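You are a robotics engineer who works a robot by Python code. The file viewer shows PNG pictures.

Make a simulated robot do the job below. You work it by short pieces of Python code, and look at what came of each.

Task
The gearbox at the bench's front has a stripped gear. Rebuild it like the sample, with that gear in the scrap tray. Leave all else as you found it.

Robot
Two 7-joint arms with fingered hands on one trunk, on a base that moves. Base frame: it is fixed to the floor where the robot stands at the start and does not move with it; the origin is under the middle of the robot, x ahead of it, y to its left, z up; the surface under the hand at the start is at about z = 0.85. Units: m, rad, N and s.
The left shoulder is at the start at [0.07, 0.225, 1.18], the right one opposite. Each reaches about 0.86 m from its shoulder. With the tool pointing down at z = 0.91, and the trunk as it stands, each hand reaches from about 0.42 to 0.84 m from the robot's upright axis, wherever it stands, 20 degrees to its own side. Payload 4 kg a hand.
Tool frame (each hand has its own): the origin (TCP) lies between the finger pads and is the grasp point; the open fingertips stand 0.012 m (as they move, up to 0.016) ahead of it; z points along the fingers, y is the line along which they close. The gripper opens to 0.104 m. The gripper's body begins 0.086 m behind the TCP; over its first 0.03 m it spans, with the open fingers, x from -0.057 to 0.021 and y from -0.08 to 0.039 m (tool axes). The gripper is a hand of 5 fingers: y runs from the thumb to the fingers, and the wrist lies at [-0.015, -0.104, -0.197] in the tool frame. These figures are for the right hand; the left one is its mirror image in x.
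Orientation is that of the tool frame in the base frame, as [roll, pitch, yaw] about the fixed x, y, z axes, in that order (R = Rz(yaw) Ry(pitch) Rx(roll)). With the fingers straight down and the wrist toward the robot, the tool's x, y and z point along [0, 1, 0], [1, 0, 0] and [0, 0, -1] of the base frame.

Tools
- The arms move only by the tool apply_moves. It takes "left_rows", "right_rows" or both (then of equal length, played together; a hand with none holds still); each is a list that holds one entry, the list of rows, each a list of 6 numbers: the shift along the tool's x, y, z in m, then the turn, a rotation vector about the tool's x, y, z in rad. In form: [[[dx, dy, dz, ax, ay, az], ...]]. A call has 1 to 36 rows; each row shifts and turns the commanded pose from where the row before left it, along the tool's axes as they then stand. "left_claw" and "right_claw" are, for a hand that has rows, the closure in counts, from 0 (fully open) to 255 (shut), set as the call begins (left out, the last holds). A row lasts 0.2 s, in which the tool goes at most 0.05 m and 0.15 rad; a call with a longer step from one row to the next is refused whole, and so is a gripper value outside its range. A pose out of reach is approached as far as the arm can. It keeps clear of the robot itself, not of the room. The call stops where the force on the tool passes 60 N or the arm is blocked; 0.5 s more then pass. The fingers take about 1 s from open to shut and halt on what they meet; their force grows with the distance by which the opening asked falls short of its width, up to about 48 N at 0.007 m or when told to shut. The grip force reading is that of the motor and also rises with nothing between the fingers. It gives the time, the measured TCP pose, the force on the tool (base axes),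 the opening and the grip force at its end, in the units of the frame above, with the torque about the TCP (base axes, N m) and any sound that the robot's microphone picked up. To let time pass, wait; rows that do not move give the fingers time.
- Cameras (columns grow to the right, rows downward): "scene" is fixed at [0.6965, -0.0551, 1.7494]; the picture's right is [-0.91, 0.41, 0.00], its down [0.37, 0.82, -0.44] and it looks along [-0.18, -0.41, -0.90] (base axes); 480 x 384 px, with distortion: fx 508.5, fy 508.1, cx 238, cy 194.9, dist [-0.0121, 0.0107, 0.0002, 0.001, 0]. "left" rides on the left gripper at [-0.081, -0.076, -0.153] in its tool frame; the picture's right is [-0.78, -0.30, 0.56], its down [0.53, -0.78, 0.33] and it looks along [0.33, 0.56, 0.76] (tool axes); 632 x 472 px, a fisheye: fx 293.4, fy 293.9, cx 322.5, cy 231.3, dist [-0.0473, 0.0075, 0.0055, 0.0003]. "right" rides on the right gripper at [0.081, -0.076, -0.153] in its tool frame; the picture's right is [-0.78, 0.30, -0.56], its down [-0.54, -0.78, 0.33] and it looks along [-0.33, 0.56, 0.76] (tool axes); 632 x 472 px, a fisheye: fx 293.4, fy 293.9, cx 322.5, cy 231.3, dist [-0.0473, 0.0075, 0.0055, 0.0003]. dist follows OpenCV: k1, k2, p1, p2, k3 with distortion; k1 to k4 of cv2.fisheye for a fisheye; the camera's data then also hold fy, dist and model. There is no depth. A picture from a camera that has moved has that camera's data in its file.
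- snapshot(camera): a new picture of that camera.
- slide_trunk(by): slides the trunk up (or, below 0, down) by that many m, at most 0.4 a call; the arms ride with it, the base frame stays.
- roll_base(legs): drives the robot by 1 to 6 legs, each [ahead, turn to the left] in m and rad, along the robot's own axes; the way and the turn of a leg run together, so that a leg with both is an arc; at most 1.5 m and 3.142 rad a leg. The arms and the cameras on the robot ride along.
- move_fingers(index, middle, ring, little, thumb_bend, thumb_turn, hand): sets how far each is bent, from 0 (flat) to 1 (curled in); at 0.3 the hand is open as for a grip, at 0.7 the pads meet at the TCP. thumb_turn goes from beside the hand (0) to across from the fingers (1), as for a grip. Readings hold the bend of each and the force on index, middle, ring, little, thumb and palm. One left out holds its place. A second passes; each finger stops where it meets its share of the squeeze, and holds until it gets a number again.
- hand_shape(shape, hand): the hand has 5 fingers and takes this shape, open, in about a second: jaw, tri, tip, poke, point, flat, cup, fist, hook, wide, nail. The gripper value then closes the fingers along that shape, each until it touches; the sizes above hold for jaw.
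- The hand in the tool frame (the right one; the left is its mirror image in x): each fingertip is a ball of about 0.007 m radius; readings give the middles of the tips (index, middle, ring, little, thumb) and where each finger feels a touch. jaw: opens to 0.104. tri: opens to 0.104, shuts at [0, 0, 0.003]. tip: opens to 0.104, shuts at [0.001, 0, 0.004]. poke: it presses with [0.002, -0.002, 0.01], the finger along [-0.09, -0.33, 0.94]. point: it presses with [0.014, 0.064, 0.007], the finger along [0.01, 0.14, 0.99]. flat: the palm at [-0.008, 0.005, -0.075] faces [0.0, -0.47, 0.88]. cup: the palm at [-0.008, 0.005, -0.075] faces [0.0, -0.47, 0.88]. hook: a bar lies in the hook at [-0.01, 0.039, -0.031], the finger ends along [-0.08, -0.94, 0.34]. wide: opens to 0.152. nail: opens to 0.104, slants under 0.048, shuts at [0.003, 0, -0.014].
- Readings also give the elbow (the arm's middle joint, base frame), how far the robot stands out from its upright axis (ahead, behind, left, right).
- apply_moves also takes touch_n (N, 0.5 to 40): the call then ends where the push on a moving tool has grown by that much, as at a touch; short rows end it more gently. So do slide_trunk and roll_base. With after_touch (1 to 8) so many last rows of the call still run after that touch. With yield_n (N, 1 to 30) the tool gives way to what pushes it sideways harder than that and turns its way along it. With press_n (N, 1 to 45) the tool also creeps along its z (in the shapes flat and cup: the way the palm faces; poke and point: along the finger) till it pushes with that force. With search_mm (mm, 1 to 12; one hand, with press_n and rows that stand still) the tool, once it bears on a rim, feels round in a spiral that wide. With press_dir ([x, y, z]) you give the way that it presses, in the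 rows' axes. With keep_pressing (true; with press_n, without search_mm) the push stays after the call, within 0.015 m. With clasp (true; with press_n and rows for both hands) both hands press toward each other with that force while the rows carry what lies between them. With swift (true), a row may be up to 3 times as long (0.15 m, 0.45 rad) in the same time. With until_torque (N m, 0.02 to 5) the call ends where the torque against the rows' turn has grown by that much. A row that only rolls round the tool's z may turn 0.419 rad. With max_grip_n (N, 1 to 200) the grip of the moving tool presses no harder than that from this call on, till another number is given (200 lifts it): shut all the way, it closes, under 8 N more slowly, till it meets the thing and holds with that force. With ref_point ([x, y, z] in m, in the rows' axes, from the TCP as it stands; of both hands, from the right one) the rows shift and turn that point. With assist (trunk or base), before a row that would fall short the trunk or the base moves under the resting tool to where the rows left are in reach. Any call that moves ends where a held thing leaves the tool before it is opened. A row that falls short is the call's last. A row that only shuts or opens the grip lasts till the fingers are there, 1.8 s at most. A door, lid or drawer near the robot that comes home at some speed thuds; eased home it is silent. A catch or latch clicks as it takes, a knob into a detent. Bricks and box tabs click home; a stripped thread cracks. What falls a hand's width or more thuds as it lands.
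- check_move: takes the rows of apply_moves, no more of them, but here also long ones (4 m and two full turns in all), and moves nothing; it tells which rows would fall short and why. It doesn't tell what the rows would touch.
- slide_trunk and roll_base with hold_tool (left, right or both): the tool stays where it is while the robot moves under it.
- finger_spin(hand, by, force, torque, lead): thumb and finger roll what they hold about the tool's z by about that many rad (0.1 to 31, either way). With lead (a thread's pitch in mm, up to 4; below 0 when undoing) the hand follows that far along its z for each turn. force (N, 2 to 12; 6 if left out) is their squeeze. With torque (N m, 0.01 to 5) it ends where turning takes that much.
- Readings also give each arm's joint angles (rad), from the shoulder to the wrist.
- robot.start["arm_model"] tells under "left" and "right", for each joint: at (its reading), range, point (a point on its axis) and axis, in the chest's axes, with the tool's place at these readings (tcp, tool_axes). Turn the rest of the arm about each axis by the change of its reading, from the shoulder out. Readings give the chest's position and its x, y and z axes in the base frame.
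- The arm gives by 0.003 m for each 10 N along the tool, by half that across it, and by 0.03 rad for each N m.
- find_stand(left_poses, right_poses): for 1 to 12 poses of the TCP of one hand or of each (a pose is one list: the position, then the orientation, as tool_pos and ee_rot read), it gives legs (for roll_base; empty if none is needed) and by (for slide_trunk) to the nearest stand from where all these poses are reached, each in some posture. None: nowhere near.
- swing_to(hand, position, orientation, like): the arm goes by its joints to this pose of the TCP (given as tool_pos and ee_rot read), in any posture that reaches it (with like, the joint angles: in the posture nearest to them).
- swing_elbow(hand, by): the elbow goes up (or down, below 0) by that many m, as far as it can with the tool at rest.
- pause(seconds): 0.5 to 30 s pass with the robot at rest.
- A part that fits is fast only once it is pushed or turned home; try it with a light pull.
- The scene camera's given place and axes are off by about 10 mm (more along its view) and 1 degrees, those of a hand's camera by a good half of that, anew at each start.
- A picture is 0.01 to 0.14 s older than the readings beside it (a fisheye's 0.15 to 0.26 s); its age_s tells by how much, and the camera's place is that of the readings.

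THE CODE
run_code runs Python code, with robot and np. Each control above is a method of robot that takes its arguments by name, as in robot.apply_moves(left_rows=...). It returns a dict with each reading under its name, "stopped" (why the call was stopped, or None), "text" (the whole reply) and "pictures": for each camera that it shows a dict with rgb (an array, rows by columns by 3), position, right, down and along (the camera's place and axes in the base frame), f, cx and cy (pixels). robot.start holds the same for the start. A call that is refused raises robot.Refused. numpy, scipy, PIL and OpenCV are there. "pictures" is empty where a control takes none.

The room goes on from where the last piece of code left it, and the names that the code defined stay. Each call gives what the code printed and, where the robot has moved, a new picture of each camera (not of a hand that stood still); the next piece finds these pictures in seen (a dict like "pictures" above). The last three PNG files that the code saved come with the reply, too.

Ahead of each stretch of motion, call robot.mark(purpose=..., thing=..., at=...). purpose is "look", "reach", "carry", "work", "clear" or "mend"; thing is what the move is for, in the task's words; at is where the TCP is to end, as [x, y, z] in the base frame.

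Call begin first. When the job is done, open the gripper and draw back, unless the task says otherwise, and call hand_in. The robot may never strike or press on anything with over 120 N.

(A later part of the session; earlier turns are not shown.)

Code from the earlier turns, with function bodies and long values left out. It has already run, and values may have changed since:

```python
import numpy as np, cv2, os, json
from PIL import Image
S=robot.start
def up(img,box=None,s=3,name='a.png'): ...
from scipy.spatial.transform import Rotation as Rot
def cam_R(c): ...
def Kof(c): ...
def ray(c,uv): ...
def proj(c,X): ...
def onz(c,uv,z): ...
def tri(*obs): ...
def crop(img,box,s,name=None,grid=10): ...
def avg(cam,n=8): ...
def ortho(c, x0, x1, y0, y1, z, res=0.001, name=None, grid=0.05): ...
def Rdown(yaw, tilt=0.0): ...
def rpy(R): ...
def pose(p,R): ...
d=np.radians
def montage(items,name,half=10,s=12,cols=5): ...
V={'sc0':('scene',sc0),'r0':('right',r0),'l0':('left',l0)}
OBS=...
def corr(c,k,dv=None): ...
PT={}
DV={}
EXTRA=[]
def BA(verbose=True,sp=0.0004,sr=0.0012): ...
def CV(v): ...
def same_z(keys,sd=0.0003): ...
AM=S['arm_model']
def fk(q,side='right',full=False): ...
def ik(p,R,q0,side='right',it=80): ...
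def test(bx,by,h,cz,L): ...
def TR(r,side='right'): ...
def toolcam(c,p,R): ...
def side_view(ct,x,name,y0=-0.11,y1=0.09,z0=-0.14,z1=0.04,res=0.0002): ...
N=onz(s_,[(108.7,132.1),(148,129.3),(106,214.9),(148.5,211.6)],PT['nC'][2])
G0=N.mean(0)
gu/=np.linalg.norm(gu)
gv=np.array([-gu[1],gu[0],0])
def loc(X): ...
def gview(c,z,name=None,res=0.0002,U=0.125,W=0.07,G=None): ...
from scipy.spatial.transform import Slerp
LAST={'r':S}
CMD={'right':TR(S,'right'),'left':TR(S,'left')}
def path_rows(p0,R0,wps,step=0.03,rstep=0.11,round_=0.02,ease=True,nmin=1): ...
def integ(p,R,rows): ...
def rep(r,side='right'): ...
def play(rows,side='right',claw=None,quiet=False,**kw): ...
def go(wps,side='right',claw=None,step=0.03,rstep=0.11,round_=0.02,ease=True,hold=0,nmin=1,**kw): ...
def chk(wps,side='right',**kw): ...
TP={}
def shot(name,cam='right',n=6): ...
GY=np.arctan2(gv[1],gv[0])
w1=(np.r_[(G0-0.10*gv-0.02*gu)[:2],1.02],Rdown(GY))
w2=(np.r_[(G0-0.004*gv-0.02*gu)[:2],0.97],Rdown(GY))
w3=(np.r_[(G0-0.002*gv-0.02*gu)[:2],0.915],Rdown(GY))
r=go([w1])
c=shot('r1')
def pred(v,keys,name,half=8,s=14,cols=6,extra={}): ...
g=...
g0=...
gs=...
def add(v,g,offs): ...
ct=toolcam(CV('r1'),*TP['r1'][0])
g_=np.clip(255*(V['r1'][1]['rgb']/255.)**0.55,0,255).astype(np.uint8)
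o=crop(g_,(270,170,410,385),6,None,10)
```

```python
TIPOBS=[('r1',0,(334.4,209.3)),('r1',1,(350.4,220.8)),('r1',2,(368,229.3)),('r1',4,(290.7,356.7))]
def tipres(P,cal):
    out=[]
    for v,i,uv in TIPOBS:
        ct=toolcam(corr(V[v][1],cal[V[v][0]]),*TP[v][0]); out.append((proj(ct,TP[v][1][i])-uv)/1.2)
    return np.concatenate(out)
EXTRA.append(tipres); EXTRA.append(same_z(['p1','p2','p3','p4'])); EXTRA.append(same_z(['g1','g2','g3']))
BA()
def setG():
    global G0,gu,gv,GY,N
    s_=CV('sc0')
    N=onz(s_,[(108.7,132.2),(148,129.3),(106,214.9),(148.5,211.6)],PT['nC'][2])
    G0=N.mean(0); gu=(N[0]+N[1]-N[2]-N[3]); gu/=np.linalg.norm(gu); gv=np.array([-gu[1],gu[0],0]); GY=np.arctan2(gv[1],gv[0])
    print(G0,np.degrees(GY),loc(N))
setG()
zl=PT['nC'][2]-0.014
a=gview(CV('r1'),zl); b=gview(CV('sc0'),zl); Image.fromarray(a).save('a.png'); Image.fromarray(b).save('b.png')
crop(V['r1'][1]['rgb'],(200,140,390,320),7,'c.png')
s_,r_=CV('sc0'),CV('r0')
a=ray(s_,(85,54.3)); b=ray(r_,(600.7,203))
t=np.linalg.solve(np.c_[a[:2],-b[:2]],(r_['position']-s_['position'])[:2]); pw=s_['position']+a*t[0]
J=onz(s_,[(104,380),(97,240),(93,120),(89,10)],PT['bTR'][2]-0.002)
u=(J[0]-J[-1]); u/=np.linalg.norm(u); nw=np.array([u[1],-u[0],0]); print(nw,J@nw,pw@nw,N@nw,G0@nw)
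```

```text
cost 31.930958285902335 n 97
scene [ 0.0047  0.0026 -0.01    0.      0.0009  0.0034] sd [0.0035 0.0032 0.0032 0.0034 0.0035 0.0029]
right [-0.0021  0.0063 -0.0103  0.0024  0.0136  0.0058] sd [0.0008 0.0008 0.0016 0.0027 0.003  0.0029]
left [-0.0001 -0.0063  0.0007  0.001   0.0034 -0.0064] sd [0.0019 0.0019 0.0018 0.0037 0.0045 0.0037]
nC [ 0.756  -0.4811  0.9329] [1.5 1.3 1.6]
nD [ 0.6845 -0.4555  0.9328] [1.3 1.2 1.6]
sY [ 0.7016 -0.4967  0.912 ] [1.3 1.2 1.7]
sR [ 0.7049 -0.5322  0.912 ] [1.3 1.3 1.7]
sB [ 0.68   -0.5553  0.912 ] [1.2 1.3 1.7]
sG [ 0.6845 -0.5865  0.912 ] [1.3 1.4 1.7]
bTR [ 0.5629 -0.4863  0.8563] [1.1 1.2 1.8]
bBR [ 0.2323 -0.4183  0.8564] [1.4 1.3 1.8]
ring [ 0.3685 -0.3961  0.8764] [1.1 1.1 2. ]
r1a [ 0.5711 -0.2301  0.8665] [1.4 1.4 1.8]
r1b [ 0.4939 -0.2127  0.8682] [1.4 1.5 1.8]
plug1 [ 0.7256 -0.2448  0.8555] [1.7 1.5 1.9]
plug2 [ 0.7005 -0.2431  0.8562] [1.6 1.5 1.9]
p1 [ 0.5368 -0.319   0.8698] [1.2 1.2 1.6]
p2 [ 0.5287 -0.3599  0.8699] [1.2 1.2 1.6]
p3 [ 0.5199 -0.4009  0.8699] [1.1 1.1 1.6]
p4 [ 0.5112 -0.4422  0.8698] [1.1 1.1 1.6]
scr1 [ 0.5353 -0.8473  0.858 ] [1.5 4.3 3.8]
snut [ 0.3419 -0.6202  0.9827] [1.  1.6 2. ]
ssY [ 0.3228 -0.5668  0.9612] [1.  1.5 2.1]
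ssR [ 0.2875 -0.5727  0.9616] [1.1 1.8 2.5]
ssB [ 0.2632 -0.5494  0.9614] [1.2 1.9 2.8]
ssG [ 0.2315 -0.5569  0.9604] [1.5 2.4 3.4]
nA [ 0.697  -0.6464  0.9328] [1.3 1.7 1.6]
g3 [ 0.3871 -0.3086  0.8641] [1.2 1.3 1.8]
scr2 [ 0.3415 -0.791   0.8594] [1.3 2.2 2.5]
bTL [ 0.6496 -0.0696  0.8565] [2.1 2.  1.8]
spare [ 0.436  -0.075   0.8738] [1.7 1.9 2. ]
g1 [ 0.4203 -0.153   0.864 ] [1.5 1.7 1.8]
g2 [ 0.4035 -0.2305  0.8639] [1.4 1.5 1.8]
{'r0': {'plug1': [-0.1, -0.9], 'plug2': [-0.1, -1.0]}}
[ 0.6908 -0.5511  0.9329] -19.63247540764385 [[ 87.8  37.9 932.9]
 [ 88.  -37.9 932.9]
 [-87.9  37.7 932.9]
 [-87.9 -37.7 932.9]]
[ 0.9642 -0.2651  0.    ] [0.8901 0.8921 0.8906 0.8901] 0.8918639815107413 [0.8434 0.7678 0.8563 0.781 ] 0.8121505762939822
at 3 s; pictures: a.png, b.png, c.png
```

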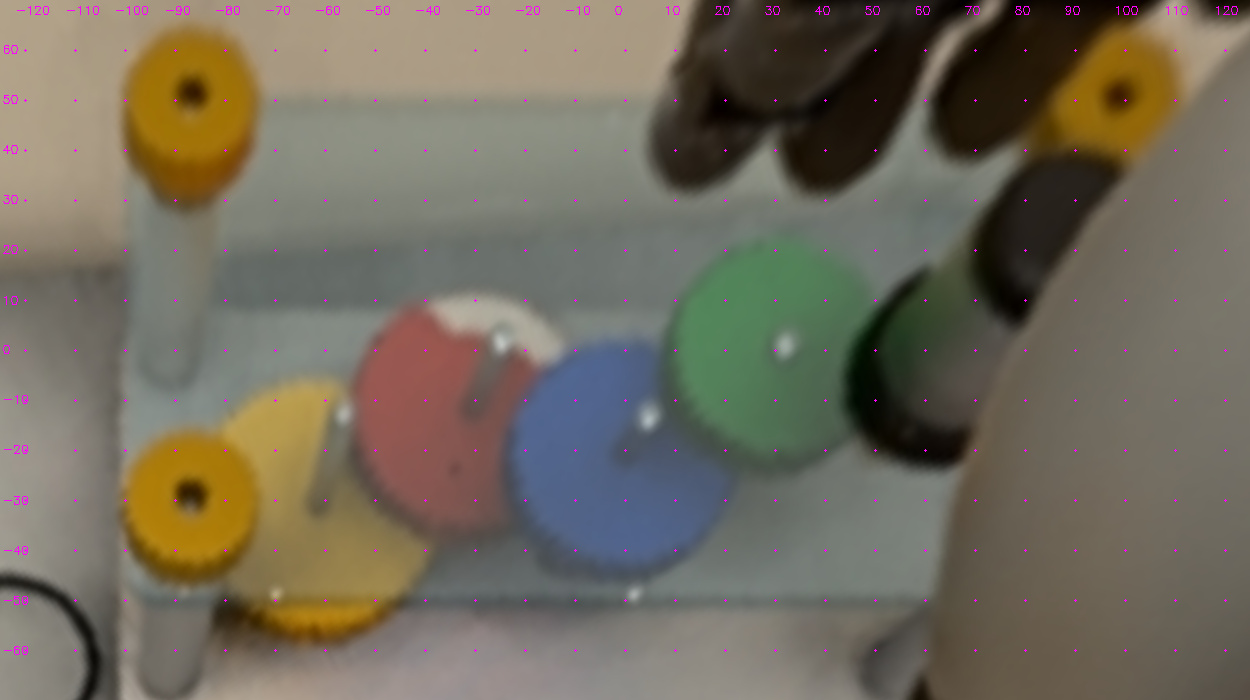

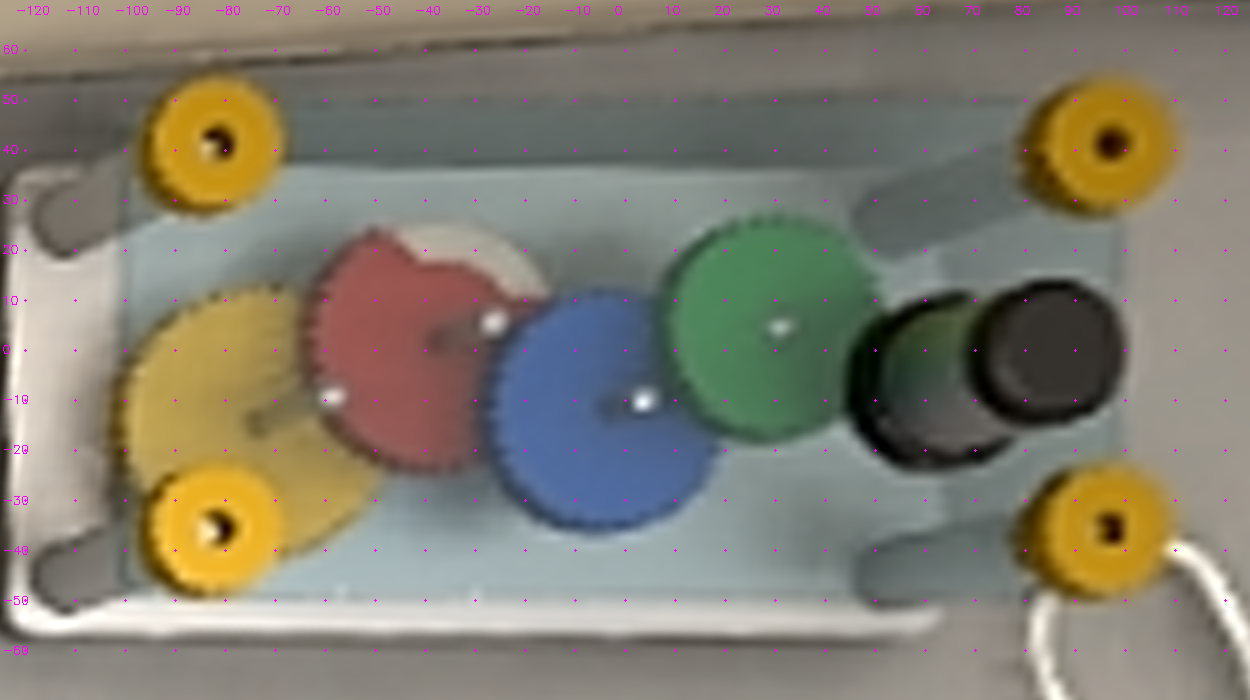

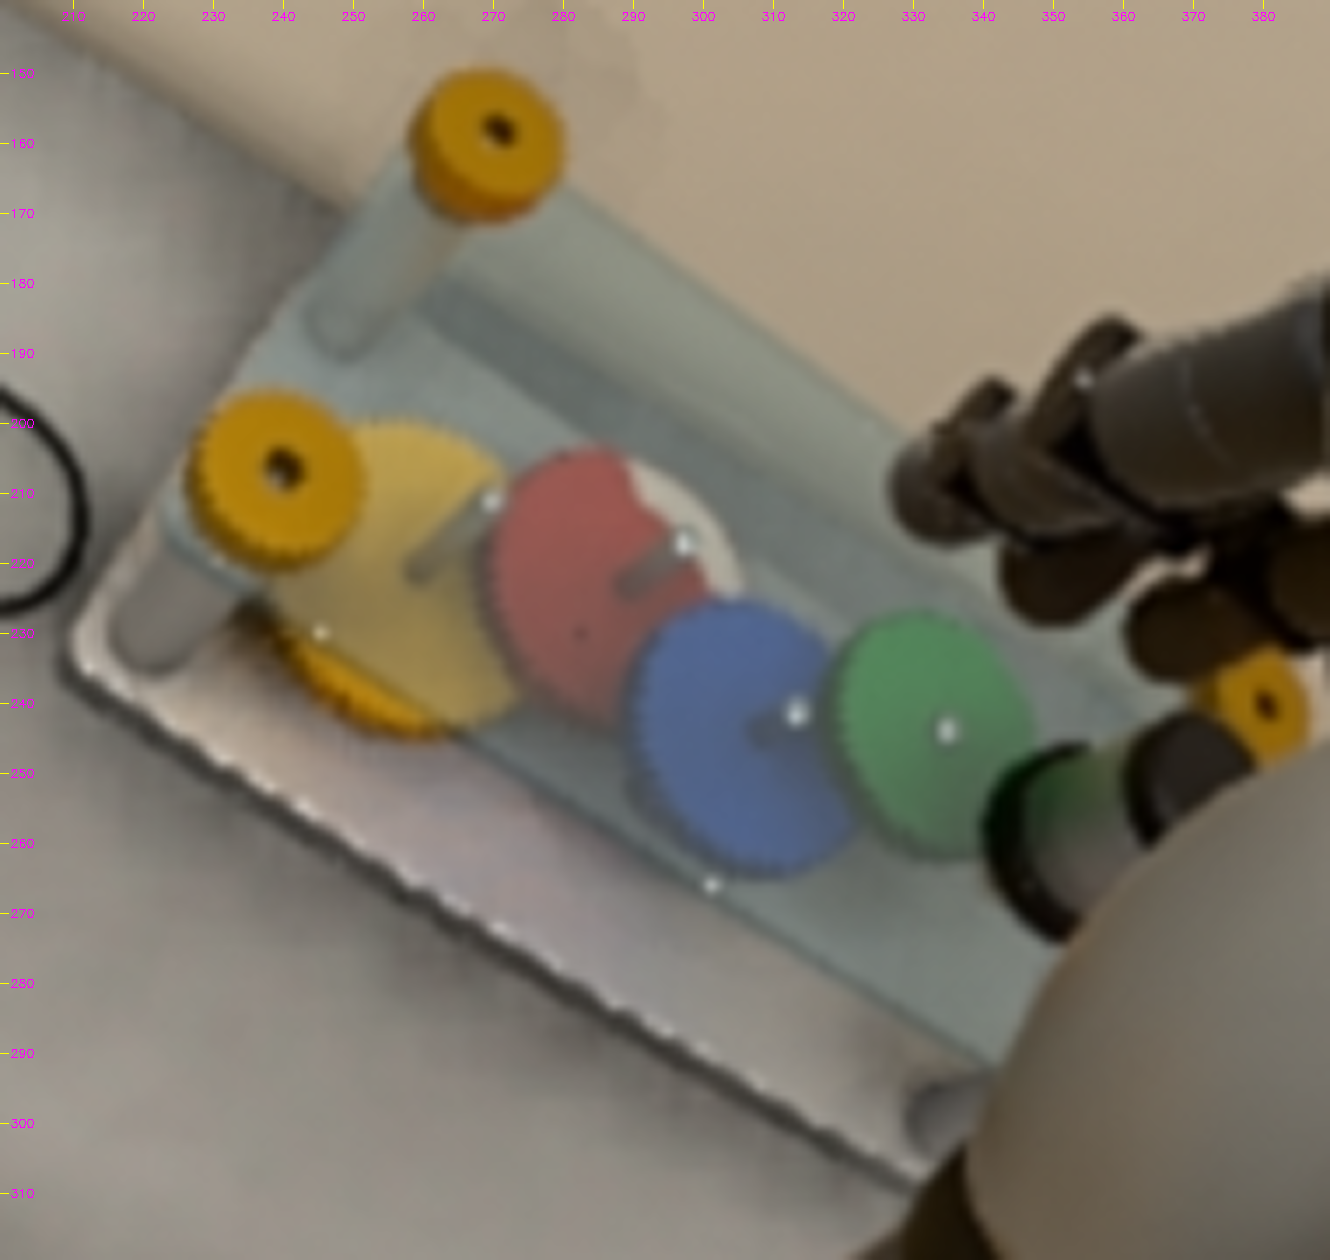

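```python
def sync(side='right'): CMD[side]=TR(LAST['r'],side)
def gp(u,v,z): return np.r_[(G0+u*gu+v*gv)[:2],z]
sync()
tgt=gp(-0.012,-0.001,0.945)
robot.mark(purpose='reach',thing='gearbox',at=[float(v) for v in tgt])
r=go([(gp(-0.014,-0.012,0.985),Rdown(GY)),(tgt,Rdown(GY))],step=0.022)
c=shot('r2')
g=pred('r2',['nA','nB','nC','nD','sY','sR','sB','sG','bTR','plug1','plug2','p1','p2','p3','p4','scr1'],'a.png')
crop(c['rgb'],(120,90,440,400),4,'b.png',20)
```

```text
t=4.8 stop: None | p [ 0.6907 -0.5426  0.9444] yaw -19.8 err [-3.1 -3.1 -0.6] [ 0.25  0.01 -0.12] F [0.7, -0.4, -0.5] T [0.05, -0.02, 0.04] gap 0.1035 ff [0.1, 0.0, 0.0, 0.0, 0.0, 0.1]
at 5 s; pictures: scene, right, a.png, b.png
```

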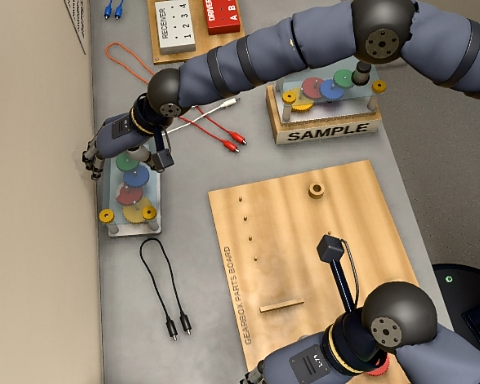

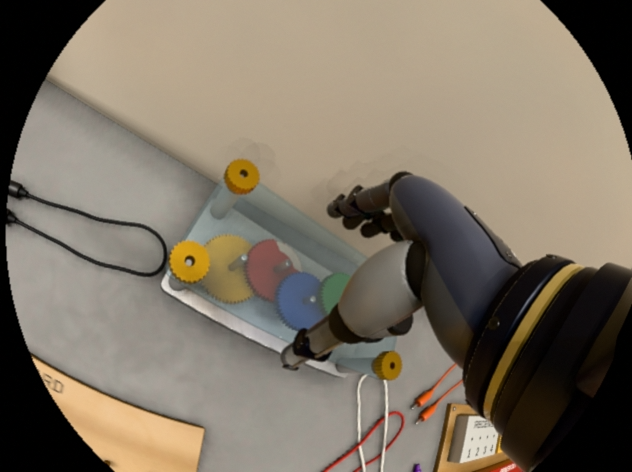

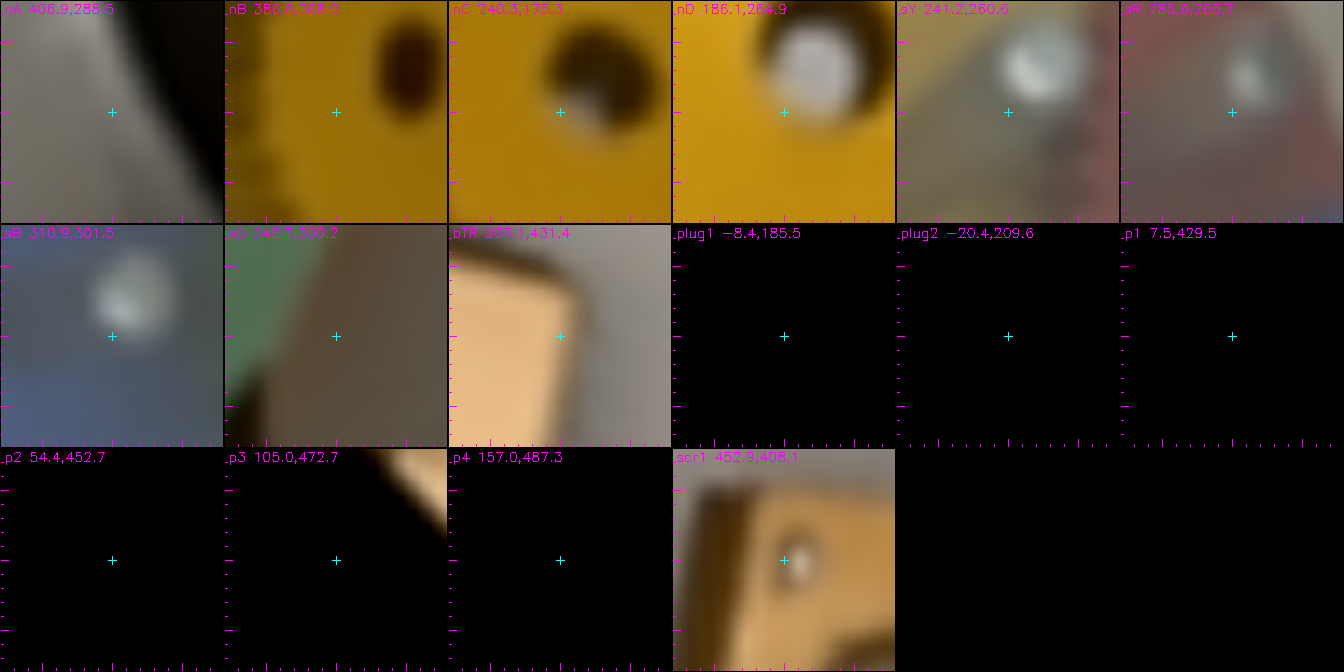

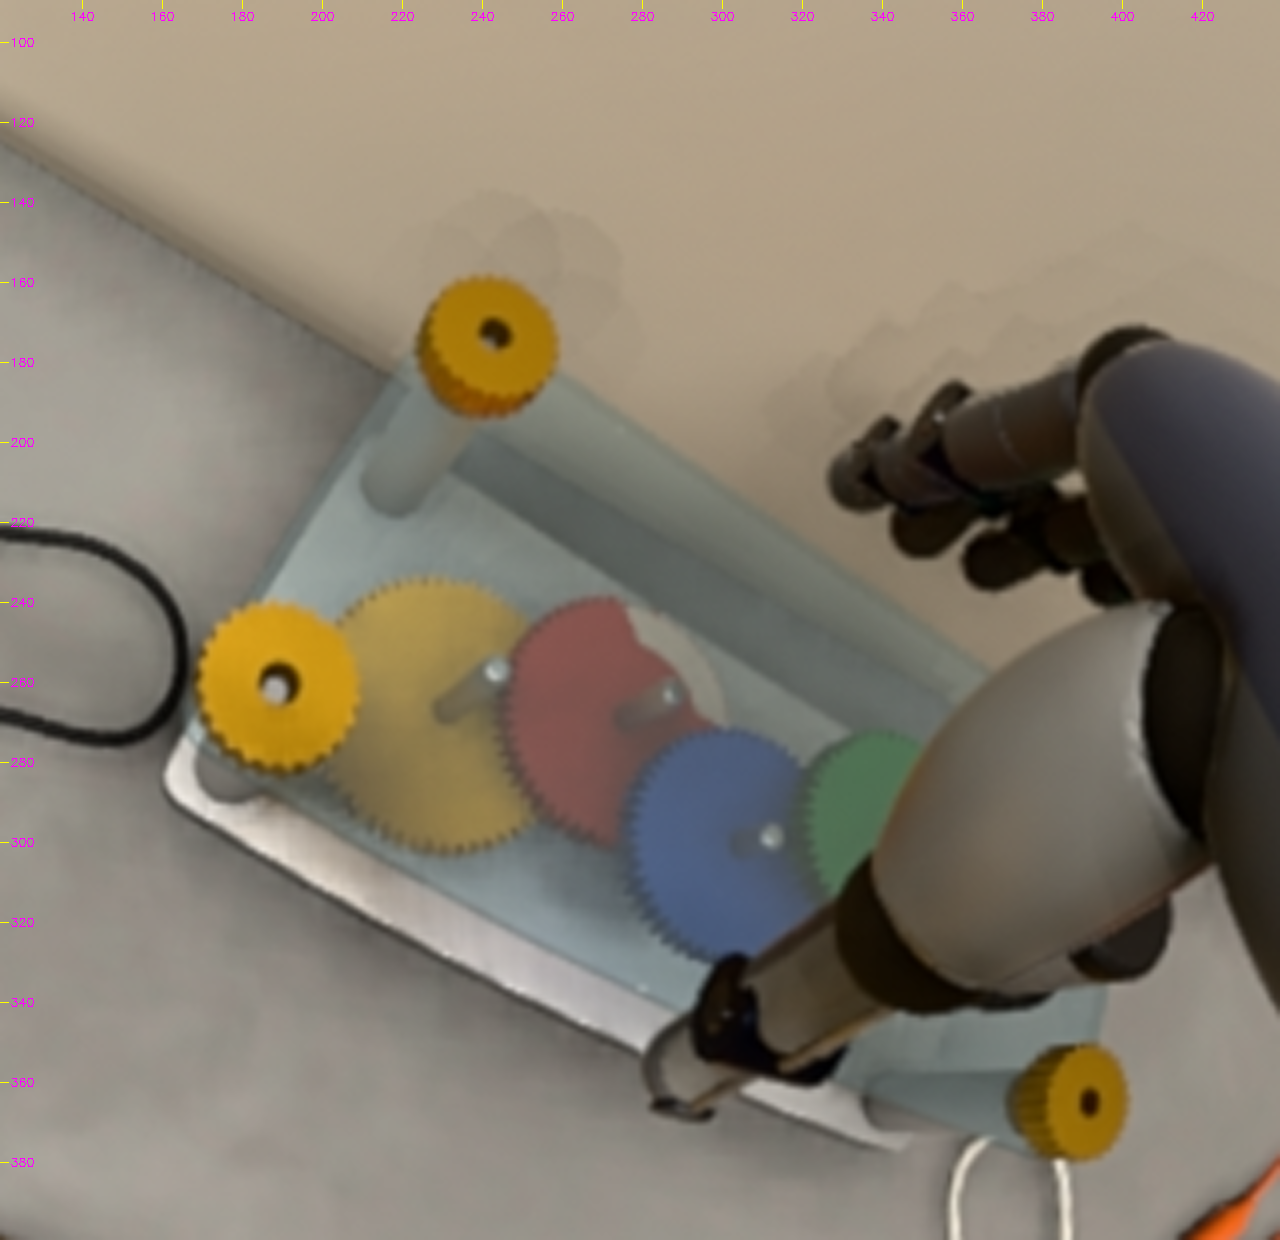

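```python
print(r['text'])
add('r2',g,{'nB':(5.2,-2.85),'nC':(2.85,-2.1),'nD':(3.0,-4.6),'sY':(2.6,-3.4),'sR':(2.0,-2.9),'sB':(1.7,-2.8),'bTR':(1.4,-3.6),'scr1':(1.0,0.2)})
OBS['sc0']['nB']=(148,129.3)
BA(sp=0.001,sr=0.002); print(DV)
```

```text
clock: 4.8
left_tool_pos: [0.6035, -0.0995, 1.0471]
left_ee_rot: [-3.141, -0.002, 1.569]
left_wrist_force: [-0.3, -0.2, 0.2]
left_ft_torque: [0.03, 0.0, 0.01]
left_finger_gap: 0.1035
left_gripper_force: 0.0
left_shape: jaw
left_bend: [0.3, 0.3, 0.3, 0.3, 0.3, 0.97]
left_finger forces: [0.0, 0.1, 0.0, 0.1, 0.0, 0.1]
left_fingertips: [[-0.0064, 0.0589, 0.003], [0.0109, 0.0589, 0.0038], [0.0279, 0.0599, 0.0002], [0.0432, 0.0573, -0.0193], [-0.0003, -0.058, 0.0022]]
left_joint angles: [1.712, 0.014, -1.567, 1.312, -2.059, 1.443, -1.812]
left_elbow: [0.3981, 0.2073, 1.2283]
right_tool_pos: [0.6907, -0.5426, 0.9444]
right_ee_rot: [-3.14, -0.004, 1.226]
right_wrist_force: [0.7, -0.4, -0.5]
right_ft_torque: [0.05, -0.02, 0.04]
right_finger_gap: 0.1035
right_gripper_force: 0.0
right_shape: jaw
right_bend: [0.3, 0.3, 0.3, 0.3, 0.3, 0.97]
right_finger forces: [0.1, 0.0, 0.0, 0.0, 0.0, 0.1]
right_fingertips: [[0.0061, 0.0585, 0.0037], [-0.0114, 0.0591, 0.0038], [-0.0282, 0.0588, 0.0004], [-0.0433, 0.0572, -0.019], [-0.0005, -0.059, 0.0022]]
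right_joint angles: [-1.168, 2.538, 0.073, 0.859, 2.857, -0.438, -0.07]
right_elbow: [0.3276, -0.414, 1.2722]
right joints allow a turn about the tool's z of: [0.0, 0.0]
trunk travel left (down, up): [-0.675, 0.265]
robot x, y, heading: [-0.0, 0.0011, -0.003]
stands out: [0.763, 0.27, 0.308, 0.611]
chest position: [0.0003, 0.0002, 1.1817]
chest axes: [[1.0, 0.0, -0.0002], [0.0, 1.0, -0.0001], [0.0002, 0.0001, 1.0]]
cost 37.22594711249028 n 113
scene [ 0.0021  0.0027 -0.0136 -0.0002  0.0023  0.003 ] sd [0.0035 0.0032 0.0037 0.0034 0.0036 0.0033]
right [-0.0021  0.0065 -0.0103  0.0034  0.0133  0.004 ] sd [0.0008 0.0009 0.0017 0.0032 0.0033 0.0032]
left [-0.0009 -0.0066  0.0013  0.0003  0.0034 -0.0065] sd [0.0021 0.0021 0.002  0.004  0.0046 0.0041]
nC [ 0.7582 -0.4821  0.9315] [1.7 1.4 1.8]
nD [ 0.6865 -0.4562  0.9314] [1.4 1.2 1.8]
sY [ 0.7037 -0.4978  0.9106] [1.5 1.3 1.9]
sR [ 0.7069 -0.5335  0.9106] [1.5 1.4 1.9]
sB [ 0.6818 -0.5567  0.9106] [1.4 1.4 1.9]
sG [ 0.6863 -0.588   0.9107] [1.5 1.6 1.9]
bTR [ 0.5642 -0.4877  0.8542] [1.2 1.3 2.1]
bBR [ 0.2315 -0.4193  0.8543] [1.7 1.7 2.1]
ring [ 0.3686 -0.3969  0.8746] [1.3 1.4 2.4]
r1a [ 0.5723 -0.2298  0.8647] [1.6 1.5 2.2]
r1b [ 0.4946 -0.2123  0.8663] [1.5 1.6 2.2]
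plug1 [ 0.7276 -0.2446  0.8535] [1.9 1.6 2.3]
plug2 [ 0.7023 -0.2429  0.8542] [1.8 1.6 2.2]
p1 [ 0.5378 -0.3192  0.868 ] [1.3 1.3 2. ]
p2 [ 0.5296 -0.3603  0.8681] [1.3 1.3 2. ]
p3 [ 0.5208 -0.4016  0.8681] [1.2 1.3 2. ]
p4 [ 0.5121 -0.4431  0.868 ] [1.2 1.3 2. ]
scr1 [ 0.5363 -0.8455  0.8606] [1.7 3.8 3.2]
snut [ 0.3419 -0.6221  0.9817] [1.3 2.  2.2]
ssY [ 0.3227 -0.5685  0.9601] [1.3 1.9 2.4]
ssR [ 0.2872 -0.5743  0.9606] [1.4 2.1 2.7]
ssB [ 0.2628 -0.5509  0.9605] [1.5 2.2 3. ]
ssG [ 0.2311 -0.5582  0.9598] [1.8 2.7 3.6]
nA [ 0.699  -0.6485  0.9315] [1.6 1.9 1.8]
g3 [ 0.3872 -0.3089  0.8622] [1.4 1.5 2.2]
scr2 [ 0.3417 -0.7931  0.8585] [1.7 2.7 2.7]
nB [ 0.6266 -0.6225  0.9314] [1.3 1.7 1.8]
bTL [ 0.6511 -0.0683  0.8543] [2.2 2.2 2.1]
spare [ 0.4362 -0.0739  0.8718] [1.9 2.2 2.4]
g1 [ 0.4204 -0.1523  0.8621] [1.7 1.9 2.2]
g2 [ 0.4036 -0.2303  0.862 ] [1.5 1.7 2.2]
{'sc0': {'r1b': [0.3, -0.7]}, 'r0': {'plug1': [-0.0, -0.8], 'plug2': [-0.0, -0.9]}, 'l0': {'plug2': [0.5, 0.5]}}
{'r0': array([-0.0003, -0.0009,  0.0002,  0.0007, -0.0013, -0.0011]), 'l0': array([ 0.0003, -0.0001,  0.0001, -0.0005, -0.    ,  0.0003]), 'r1': array([ 0.0011,  0.0003, -0.0003, -0.0017,  0.0002, -0.0024]), 'r2': array([-0.0011,  0.0006, -0.    ,  0.0008,  0.0007,  0.0028])}
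at 5 s; pictures: none, as the robot has not moved
```

```python
rgR=np.array(AM['right']['range'])
qn=np.array(r['right_joint angles']); T,Rt=fk(qn); print(T+np.array(r['chest position']),TR(r)[0])
def iks(p,R,n=60,seed=0,side='right'):
    rs=np.random.RandomState(seed); rg=np.array(AM[side]['range']); out=[]
    for i in range(n):
        q,e,mg=ik(p,R,rs.uniform(rg[:,0],rg[:,1]),side,it=50)
        if e<0.001 and Rot.from_matrix(R@fk(q,side)[1].T).magnitude()<0.005:
            if not any(np.abs(q-o[0]).max()<0.3 for o in out): out.append((q,mg))
    return sorted(out,key=lambda o:-o[1])
ch=np.array([0,0,1.181])
for nm,p_,yaw in [('lid',gp(-0.012,0,0.917),GY),('ring',(0.3686,-0.397,0.9),d(10)),('g2',(0.404,-0.23,0.87),d(30))]:
    print(nm)
    for q,mg in iks(np.array(p_)-ch,Rdown(yaw),40):
        print('  ',np.round(q,2),'m%.2f'%mg,'elbow',np.round(fk(q,full=True)[3][3]+ch,2))
```

```text
[ 0.6915 -0.5416  0.9433] [ 0.6907 -0.5426  0.9444]
lid
   [ 1.27  0.89 -1.17  0.82  1.14 -0.94  0.3 ] m0.79 elbow [ 0.28 -0.47  1.12]
   [ 1.09  0.8  -0.68  0.82  0.84 -1.07  0.2 ] m0.79 elbow [ 0.29 -0.45  1.08]
   [ 1.    0.66 -0.24  0.82  0.54 -1.18  0.06] m0.79 elbow [ 0.3  -0.42  1.05]
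   [ 1.01  0.41  0.34  0.82  0.04 -1.25 -0.21] m0.76 elbow [ 0.33 -0.36  1.04]
   [ 1.22  0.17  1.04  0.82 -0.59 -1.16 -0.55] m0.57 elbow [ 0.38 -0.3   1.08]
   [ 1.37  0.12  1.4   0.82 -0.9  -1.05 -0.69] m0.52 elbow [ 0.39 -0.28  1.12]
   [1.49 0.11 1.68 0.82 2.   0.94 2.37] m0.51 elbow [ 0.39 -0.28  1.15]
   [ 1.41  0.91 -1.49  0.83 -1.82  0.85 -2.8 ] m0.21 elbow [ 0.29 -0.47  1.15]
ring
   [-0.41  0.74  0.61  2.3   1.01 -1.42 -0.02] m0.21 elbow [-0.01 -0.46  0.96]
   [2.18 0.11 2.33 2.3  2.06 1.12 0.46] m0.21 elbow [ 0.35 -0.28  1.36]
   [ 0.15  2.01 -0.8   2.3   0.69 -0.3   1.09] m0.21 elbow [ 0.06 -0.53  1.31]
   [ 0.83  1.86 -1.3   2.3   1.02 -0.53  0.61] m0.21 elbow [ 0.02 -0.55  1.24]
   [ 0.53  1.9  -1.06  2.3  -2.19  0.44 -2.4 ] m0.21 elbow [ 0.03 -0.54  1.26]
   [ 0.87  1.86 -1.33  2.3  -2.11  0.54 -2.54] m0.21 elbow [ 0.01 -0.55  1.23]
   [ 1.73 -0.2   2.02  2.3   2.21  1.61  0.78] m0.20 elbow [ 0.39 -0.18  1.22]
   [-0.38  2.39 -0.62  2.3   2.3   0.36 -0.27] m0.18 elbow [ 0.17 -0.46  1.39]
   [ 1.63 -0.24  1.94  2.3  -0.88 -1.69 -2.3 ] m0.16 elbow [ 0.39 -0.16  1.19]
   [-0.77  1.04  0.71  2.3  -2.05  1.08 -2.95] m0.05 elbow [-0.03 -0.52  1.06]
g2
   [-0.02  0.75 -0.09  2.35  0.8  -1.4   0.1 ] m0.16 elbow [ 0.08 -0.45  0.94]
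   [-0.93  2.08  0.32  2.35  0.45 -0.52  1.35] m0.16 elbow [ 0.22 -0.51  1.27]
   [ 0.27  1.22 -0.59  2.35  0.84 -1.01  0.47] m0.16 elbow [ 0.12 -0.53  1.07]
   [ 0.61  1.32 -0.98  2.35  0.83 -0.9   0.59] m0.16 elbow [ 0.13 -0.54  1.11]
   [ 0.93  1.35 -1.33  2.35  0.81 -0.84  0.67] m0.16 elbow [ 0.14 -0.54  1.13]
   [-0.97  2.03  0.39  2.35 -2.62  0.55 -1.9 ] m0.16 elbow [ 0.21 -0.52  1.25]
   [ 0.96  1.36 -1.37  2.35 -2.34  0.83 -2.47] m0.16 elbow [ 0.15 -0.54  1.13]
   [ 0.49  1.3  -0.85  2.35 -2.31  0.93 -2.58] m0.16 elbow [ 0.13 -0.54  1.1 ]
at 5 s; pictures: none, as the robot has not moved
```

```python
def intool(v,X):
    c=CV(v); ct=toolcam(corr(V[v][1],V[v][0]),*TP[v][0])
    return (np.atleast_2d(X)-c['position'])@cam_R(c).T@cam_R(ct)+ct['position']
setG()
print(intool('r2',[gp(-0.012,0,0.9175),gp(-0.012,0.05,0.9175),gp(-0.012,-0.05,0.9175),gp(0.02,0.05,0.9175)]))
gview(CV('r2'),0.9175,'a.png')
sync()
p,R=CMD['right']; t_=intool('r2',gp(-0.012,0,0.9165))[0]
chk([(p+R@np.array([0,t_[1],0.008]),R),(p+R@np.array([0,t_[1],t_[2]]),R),(p+R@np.array([0,t_[1]-0.04,t_[2]]),R)],step=0.01,round_=0.001)
```

```text
[ 0.6926 -0.5525  0.9315] -19.653519790993155 [[ 88.2  38.1 931.5]
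 [ 88.4 -38.1 931.5]
 [-88.4  37.9 931.5]
 [-88.3 -37.9 931.5]]
[[ 0.0027  0.0064  0.0268]
 [ 0.0027  0.0564  0.0266]
 [ 0.0028 -0.0436  0.0269]
 [-0.0293  0.0564  0.0265]]
9 right hand would fall short: row 1, 2, 3, 4 (row 1: joint 1, 2, 5 at its end (1 is at the shoulder); short by 0.006 m and 0.0 rad; another posture of the arm reaches the last pose; with assist the robot looks for a place from which the rows are in reach)
right fingertips at the last pose, as now bent (base frame): [[0.717, -0.543, 0.913], [0.712, -0.559, 0.912], [0.706, -0.575, 0.916], [0.699, -0.589, 0.935], [0.605, -0.509, 0.914]]
at 5 s; pictures: scene, a.png
```

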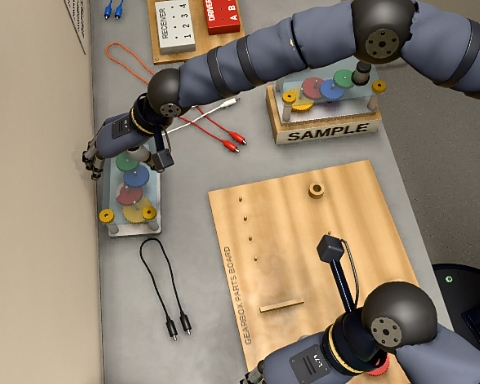

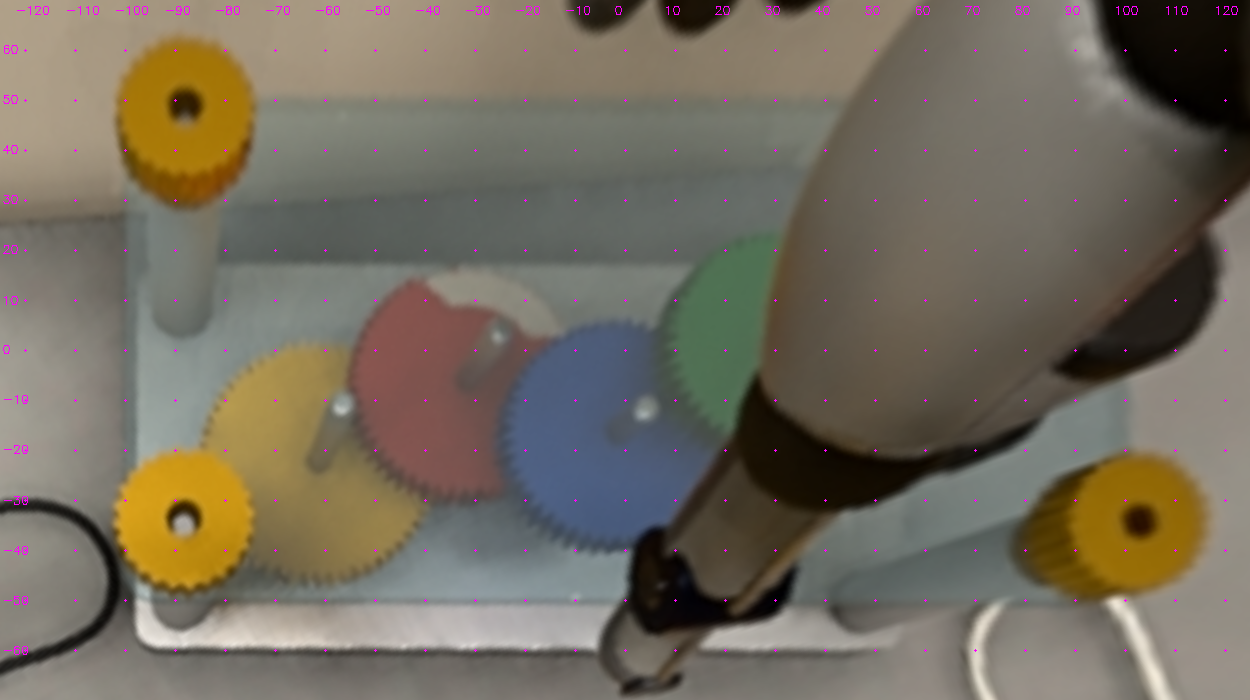

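```python
qa=np.array([-0.686,2.159,0.356,1.497,1.621,-0.689,0.749])
for pt_ in [gp(-0.014,-0.10,1.02),gp(-0.014,-0.14,1.04)]:
    qb,e,mg=ik(pt_-ch,Rdown(GY),[1.27,0.89,-1.17,0.82,1.14,-0.94,0.3]); print(pt_,qb,e,mg)
    for s in np.linspace(0,1,9):
        T,Rt,ax,pt=fk(qa+(qb-qa)*s,full=True); print('  ',np.round(T+ch,3),'n %.3f'%((T+ch)@nw),np.round(Rt[:,2],2),np.round(pt[3]+ch,2))
```

```text
[ 0.6032 -0.5057  1.02  ] [ 1.2237  1.201  -0.9854  1.4604  1.0804 -1.2585  0.5593] 9.490126691350743e-06 0.748607239040652
   [ 0.602 -0.493  1.023] n 0.711 [ 0. -0. -1.] [ 0.2  -0.5   1.32]
   [ 0.562 -0.573  1.051] n 0.694 [ 0.03 -0.04 -1.  ] [ 0.15 -0.52  1.31]
   [ 0.521 -0.627  1.054] n 0.669 [ 0.04 -0.04 -1.  ] [ 0.11 -0.53  1.29]
   [ 0.492 -0.654  1.036] n 0.647 [ 0.03 -0.01 -1.  ] [ 0.09 -0.55  1.25]
   [ 0.482 -0.655  1.01 ] n 0.639 [ 0.03  0.04 -1.  ] [ 0.08 -0.55  1.21]
   [ 0.494 -0.635  0.986] n 0.645 [ 0.01  0.09 -1.  ] [ 0.09 -0.55  1.18]
   [ 0.524 -0.599  0.977] n 0.664 [-0.    0.1  -0.99] [ 0.12 -0.55  1.15]
   [ 0.563 -0.554  0.987] n 0.689 [-0.01  0.08 -1.  ] [ 0.16 -0.54  1.14]
   [ 0.603 -0.506  1.02 ] n 0.716 [ 0.  0. -1.] [ 0.2  -0.53  1.15]
[ 0.5655 -0.4922  1.04  ] [ 1.2273  1.3071 -0.9777  1.6375  1.1182 -1.3103  0.6365] 1.2028629643935232e-05 0.6968562196634727
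   [ 0.602 -0.493  1.023] n 0.711 [ 0. -0. -1.] [ 0.2  -0.5   1.32]
   [ 0.562 -0.562  1.051] n 0.691 [ 0.02 -0.04 -1.  ] [ 0.16 -0.52  1.31]
   [ 0.521 -0.608  1.057] n 0.664 [ 0.02 -0.04 -1.  ] [ 0.11 -0.53  1.3 ]
   [ 0.492 -0.63   1.045] n 0.641 [ 0.02 -0.01 -1.  ] [ 0.09 -0.54  1.27]
   [ 0.479 -0.629  1.026] n 0.629 [ 0.01  0.04 -1.  ] [ 0.08 -0.55  1.23]
   [ 0.485 -0.61   1.009] n 0.629 [-0.    0.07 -1.  ] [ 0.08 -0.55  1.2 ]
   [ 0.506 -0.577  1.002] n 0.640 [-0.01  0.09 -1.  ] [ 0.1  -0.55  1.17]
   [ 0.535 -0.536  1.012] n 0.658 [-0.01  0.07 -1.  ] [ 0.13 -0.55  1.16]
   [ 0.565 -0.492  1.04 ] n 0.676 [ 0.  0. -1.] [ 0.17 -0.54  1.16]
at 5 s; pictures: none, as the robot has not moved
```

```python
t1=gp(-0.014,-0.11,1.04); t2=gp(-0.014,-0.08,1.04)
robot.mark(purpose='mend',thing='arm posture for the gearbox',at=[float(v) for v in t2])
sync()
r=go([(gp(-0.012,-0.02,0.99),Rdown(GY)),(t1,Rdown(GY))])
print(r['right_joint angles'])
qb,e,mg=ik(t2-ch,Rdown(GY),[1.27,0.89,-1.17,0.82,1.14,-0.94,0.3]); print(qb)
qa=np.array(r['right_joint angles'])
pp=np.array([fk(qa+(qb-qa)*s)[0]+ch for s in np.linspace(0,1,15)]); print(pp.min(0),pp.max(0),(pp@nw).max())
if pp[:,2].min()>0.975 and pp[:,0].min()>0.45 and (pp@nw).max()<0.76:
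    r=robot.swing_to(hand='right',position=[float(v) for v in t2],orientation=[float(v) for v in rpy(Rdown(GY))],like=[float(v) for v in qb]); LAST['r']=r
    CMD['right']=(t2,Rdown(GY)); rep(r); print(r['text'])
```

```text
t=6.7 stop: None | p [ 0.5959 -0.4993  1.0407] yaw -20.0 err [2.2 3.  0.7] [ 0.25  0.01 -0.39] F [-0.2, 1.1, -0.5] T [0.0, 0.0, 0.02] gap 0.1035 ff [0.0, 0.0, 0.0, 0.0, 0.0, 0.0]
[-0.559, 2.463, -0.08, 1.506, 2.185, -0.407, 0.504]
[ 1.3065  1.1375 -1.0021  1.3489  1.0823 -1.2902  0.4936]
[ 0.4555 -0.6772  0.9755] [ 0.622  -0.4985  1.0816] 0.735571888897145
t=10.6 stop: None | p [ 0.6221 -0.5125  1.0408] yaw -19.8 err [ 0.1 -0.1  0.8] [-0.13  0.14 -0.1 ] F [0.0, 0.9, 0.2] T [-0.03, 0.01, 0.02] gap 0.1035 ff [0.0, 0.0, 0.1, 0.0, 0.0, 0.0]
clock: 10.6
left_tool_pos: [0.6035, -0.0995, 1.0474]
left_ee_rot: [-3.141, -0.002, 1.569]
left_wrist_force: [0.1, -0.1, -0.4]
left_ft_torque: [0.0, -0.04, -0.04]
left_finger_gap: 0.1035
left_gripper_force: 0.1
left_shape: jaw
left_bend: [0.3, 0.3, 0.3, 0.3, 0.3, 0.97]
left_finger forces: [0.1, 0.0, 0.0, 0.0, 0.0, 0.0]
left_fingertips: [[-0.0064, 0.0589, 0.003], [0.0109, 0.0589, 0.0038], [0.0279, 0.0599, 0.0002], [0.0432, 0.0573, -0.0193], [-0.0003, -0.058, 0.0022]]
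left_joint angles: [1.719, 0.014, -1.567, 1.311, -2.053, 1.445, -1.815]
left_elbow: [0.3981, 0.2073, 1.2283]
right_tool_pos: [0.6221, -0.5125, 1.0408]
right_ee_rot: [-3.14, 0.003, 1.226]
right_wrist_force: [0.0, 0.9, 0.2]
right_ft_torque: [-0.03, 0.01, 0.02]
right_finger_gap: 0.1035
right_gripper_force: 0.1
right_shape: jaw
right_bend: [0.3, 0.3, 0.3, 0.3, 0.3, 0.97]
right_finger forces: [0.0, 0.0, 0.1, 0.0, 0.0, 0.0]
right_fingertips: [[0.0061, 0.0585, 0.0037], [-0.0114, 0.0591, 0.0038], [-0.0282, 0.0588, 0.0004], [-0.0433, 0.0572, -0.019], [-0.0005, -0.059, 0.0022]]
right_joint angles: [1.278, 1.124, -0.946, 1.349, 1.058, -1.318, 0.487]
right_elbow: [0.226, -0.5161, 1.1449]
trunk travel left (down, up): [-0.675, 0.265]
robot x, y, heading: [-0.0, 0.0011, -0.003]
stands out: [0.694, 0.27, 0.308, 0.585]
chest position: [-0.0003, -0.0012, 1.179]
chest axes: [[1.0, 0.0, -0.0003], [0.0, 1.0, 0.0], [0.0003, 0.0, 1.0]]
at 11 s; pictures: scene, right
```

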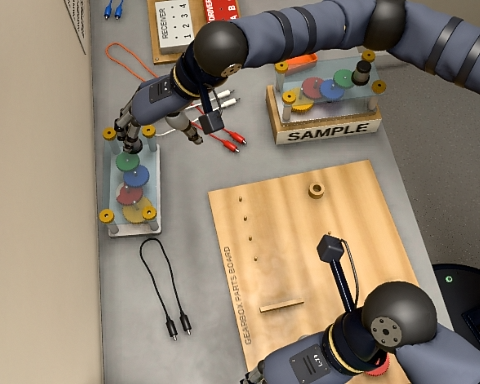

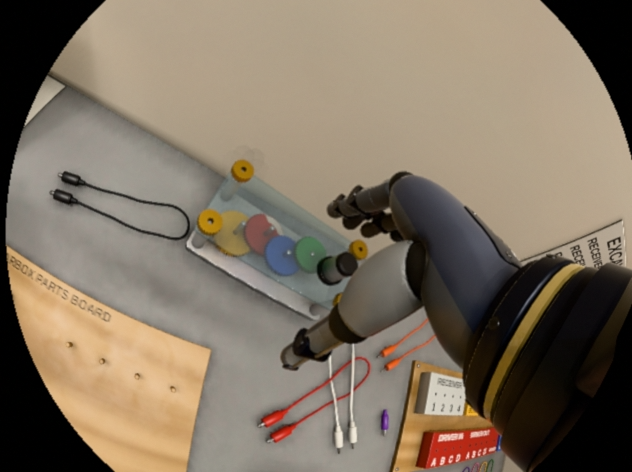

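```python
c=shot('r3')
g3=pred('r3',['nA','nC','nD','sY','sR','sB','sG','bTR','plug1','plug2','p1','p2','p3','p4','scr1','scr2'],'a.png')
tgt=gp(-0.012,0.0,0.936)
robot.mark(purpose='reach',thing='gearbox',at=[float(v) for v in tgt])
r=go([(gp(-0.013,-0.008,0.985),Rdown(GY)),(tgt,Rdown(GY))],step=0.022)
print(r['right_joint angles'])
c=shot('r4')
g4=pred('r4',['nB','nC','nD','sY','sR','sB','bTR','scr1'],'b.png')
```

```text
t=12.6 stop: None | p [ 0.6959 -0.5412  0.9366] yaw -19.8 err [-0.8 -0.   0.6] [-0.12  0.01 -0.1 ] F [-0.6, -1.2, 0.1] T [0.0, -0.02, -0.05] gap 0.1035 ff [0.0, 0.0, 0.1, 0.0, 0.0, 0.1]
[1.225, 0.857, -0.953, 0.827, 1.007, -1.04, 0.262]
at 13 s; pictures: scene, right, a.png, b.png
```

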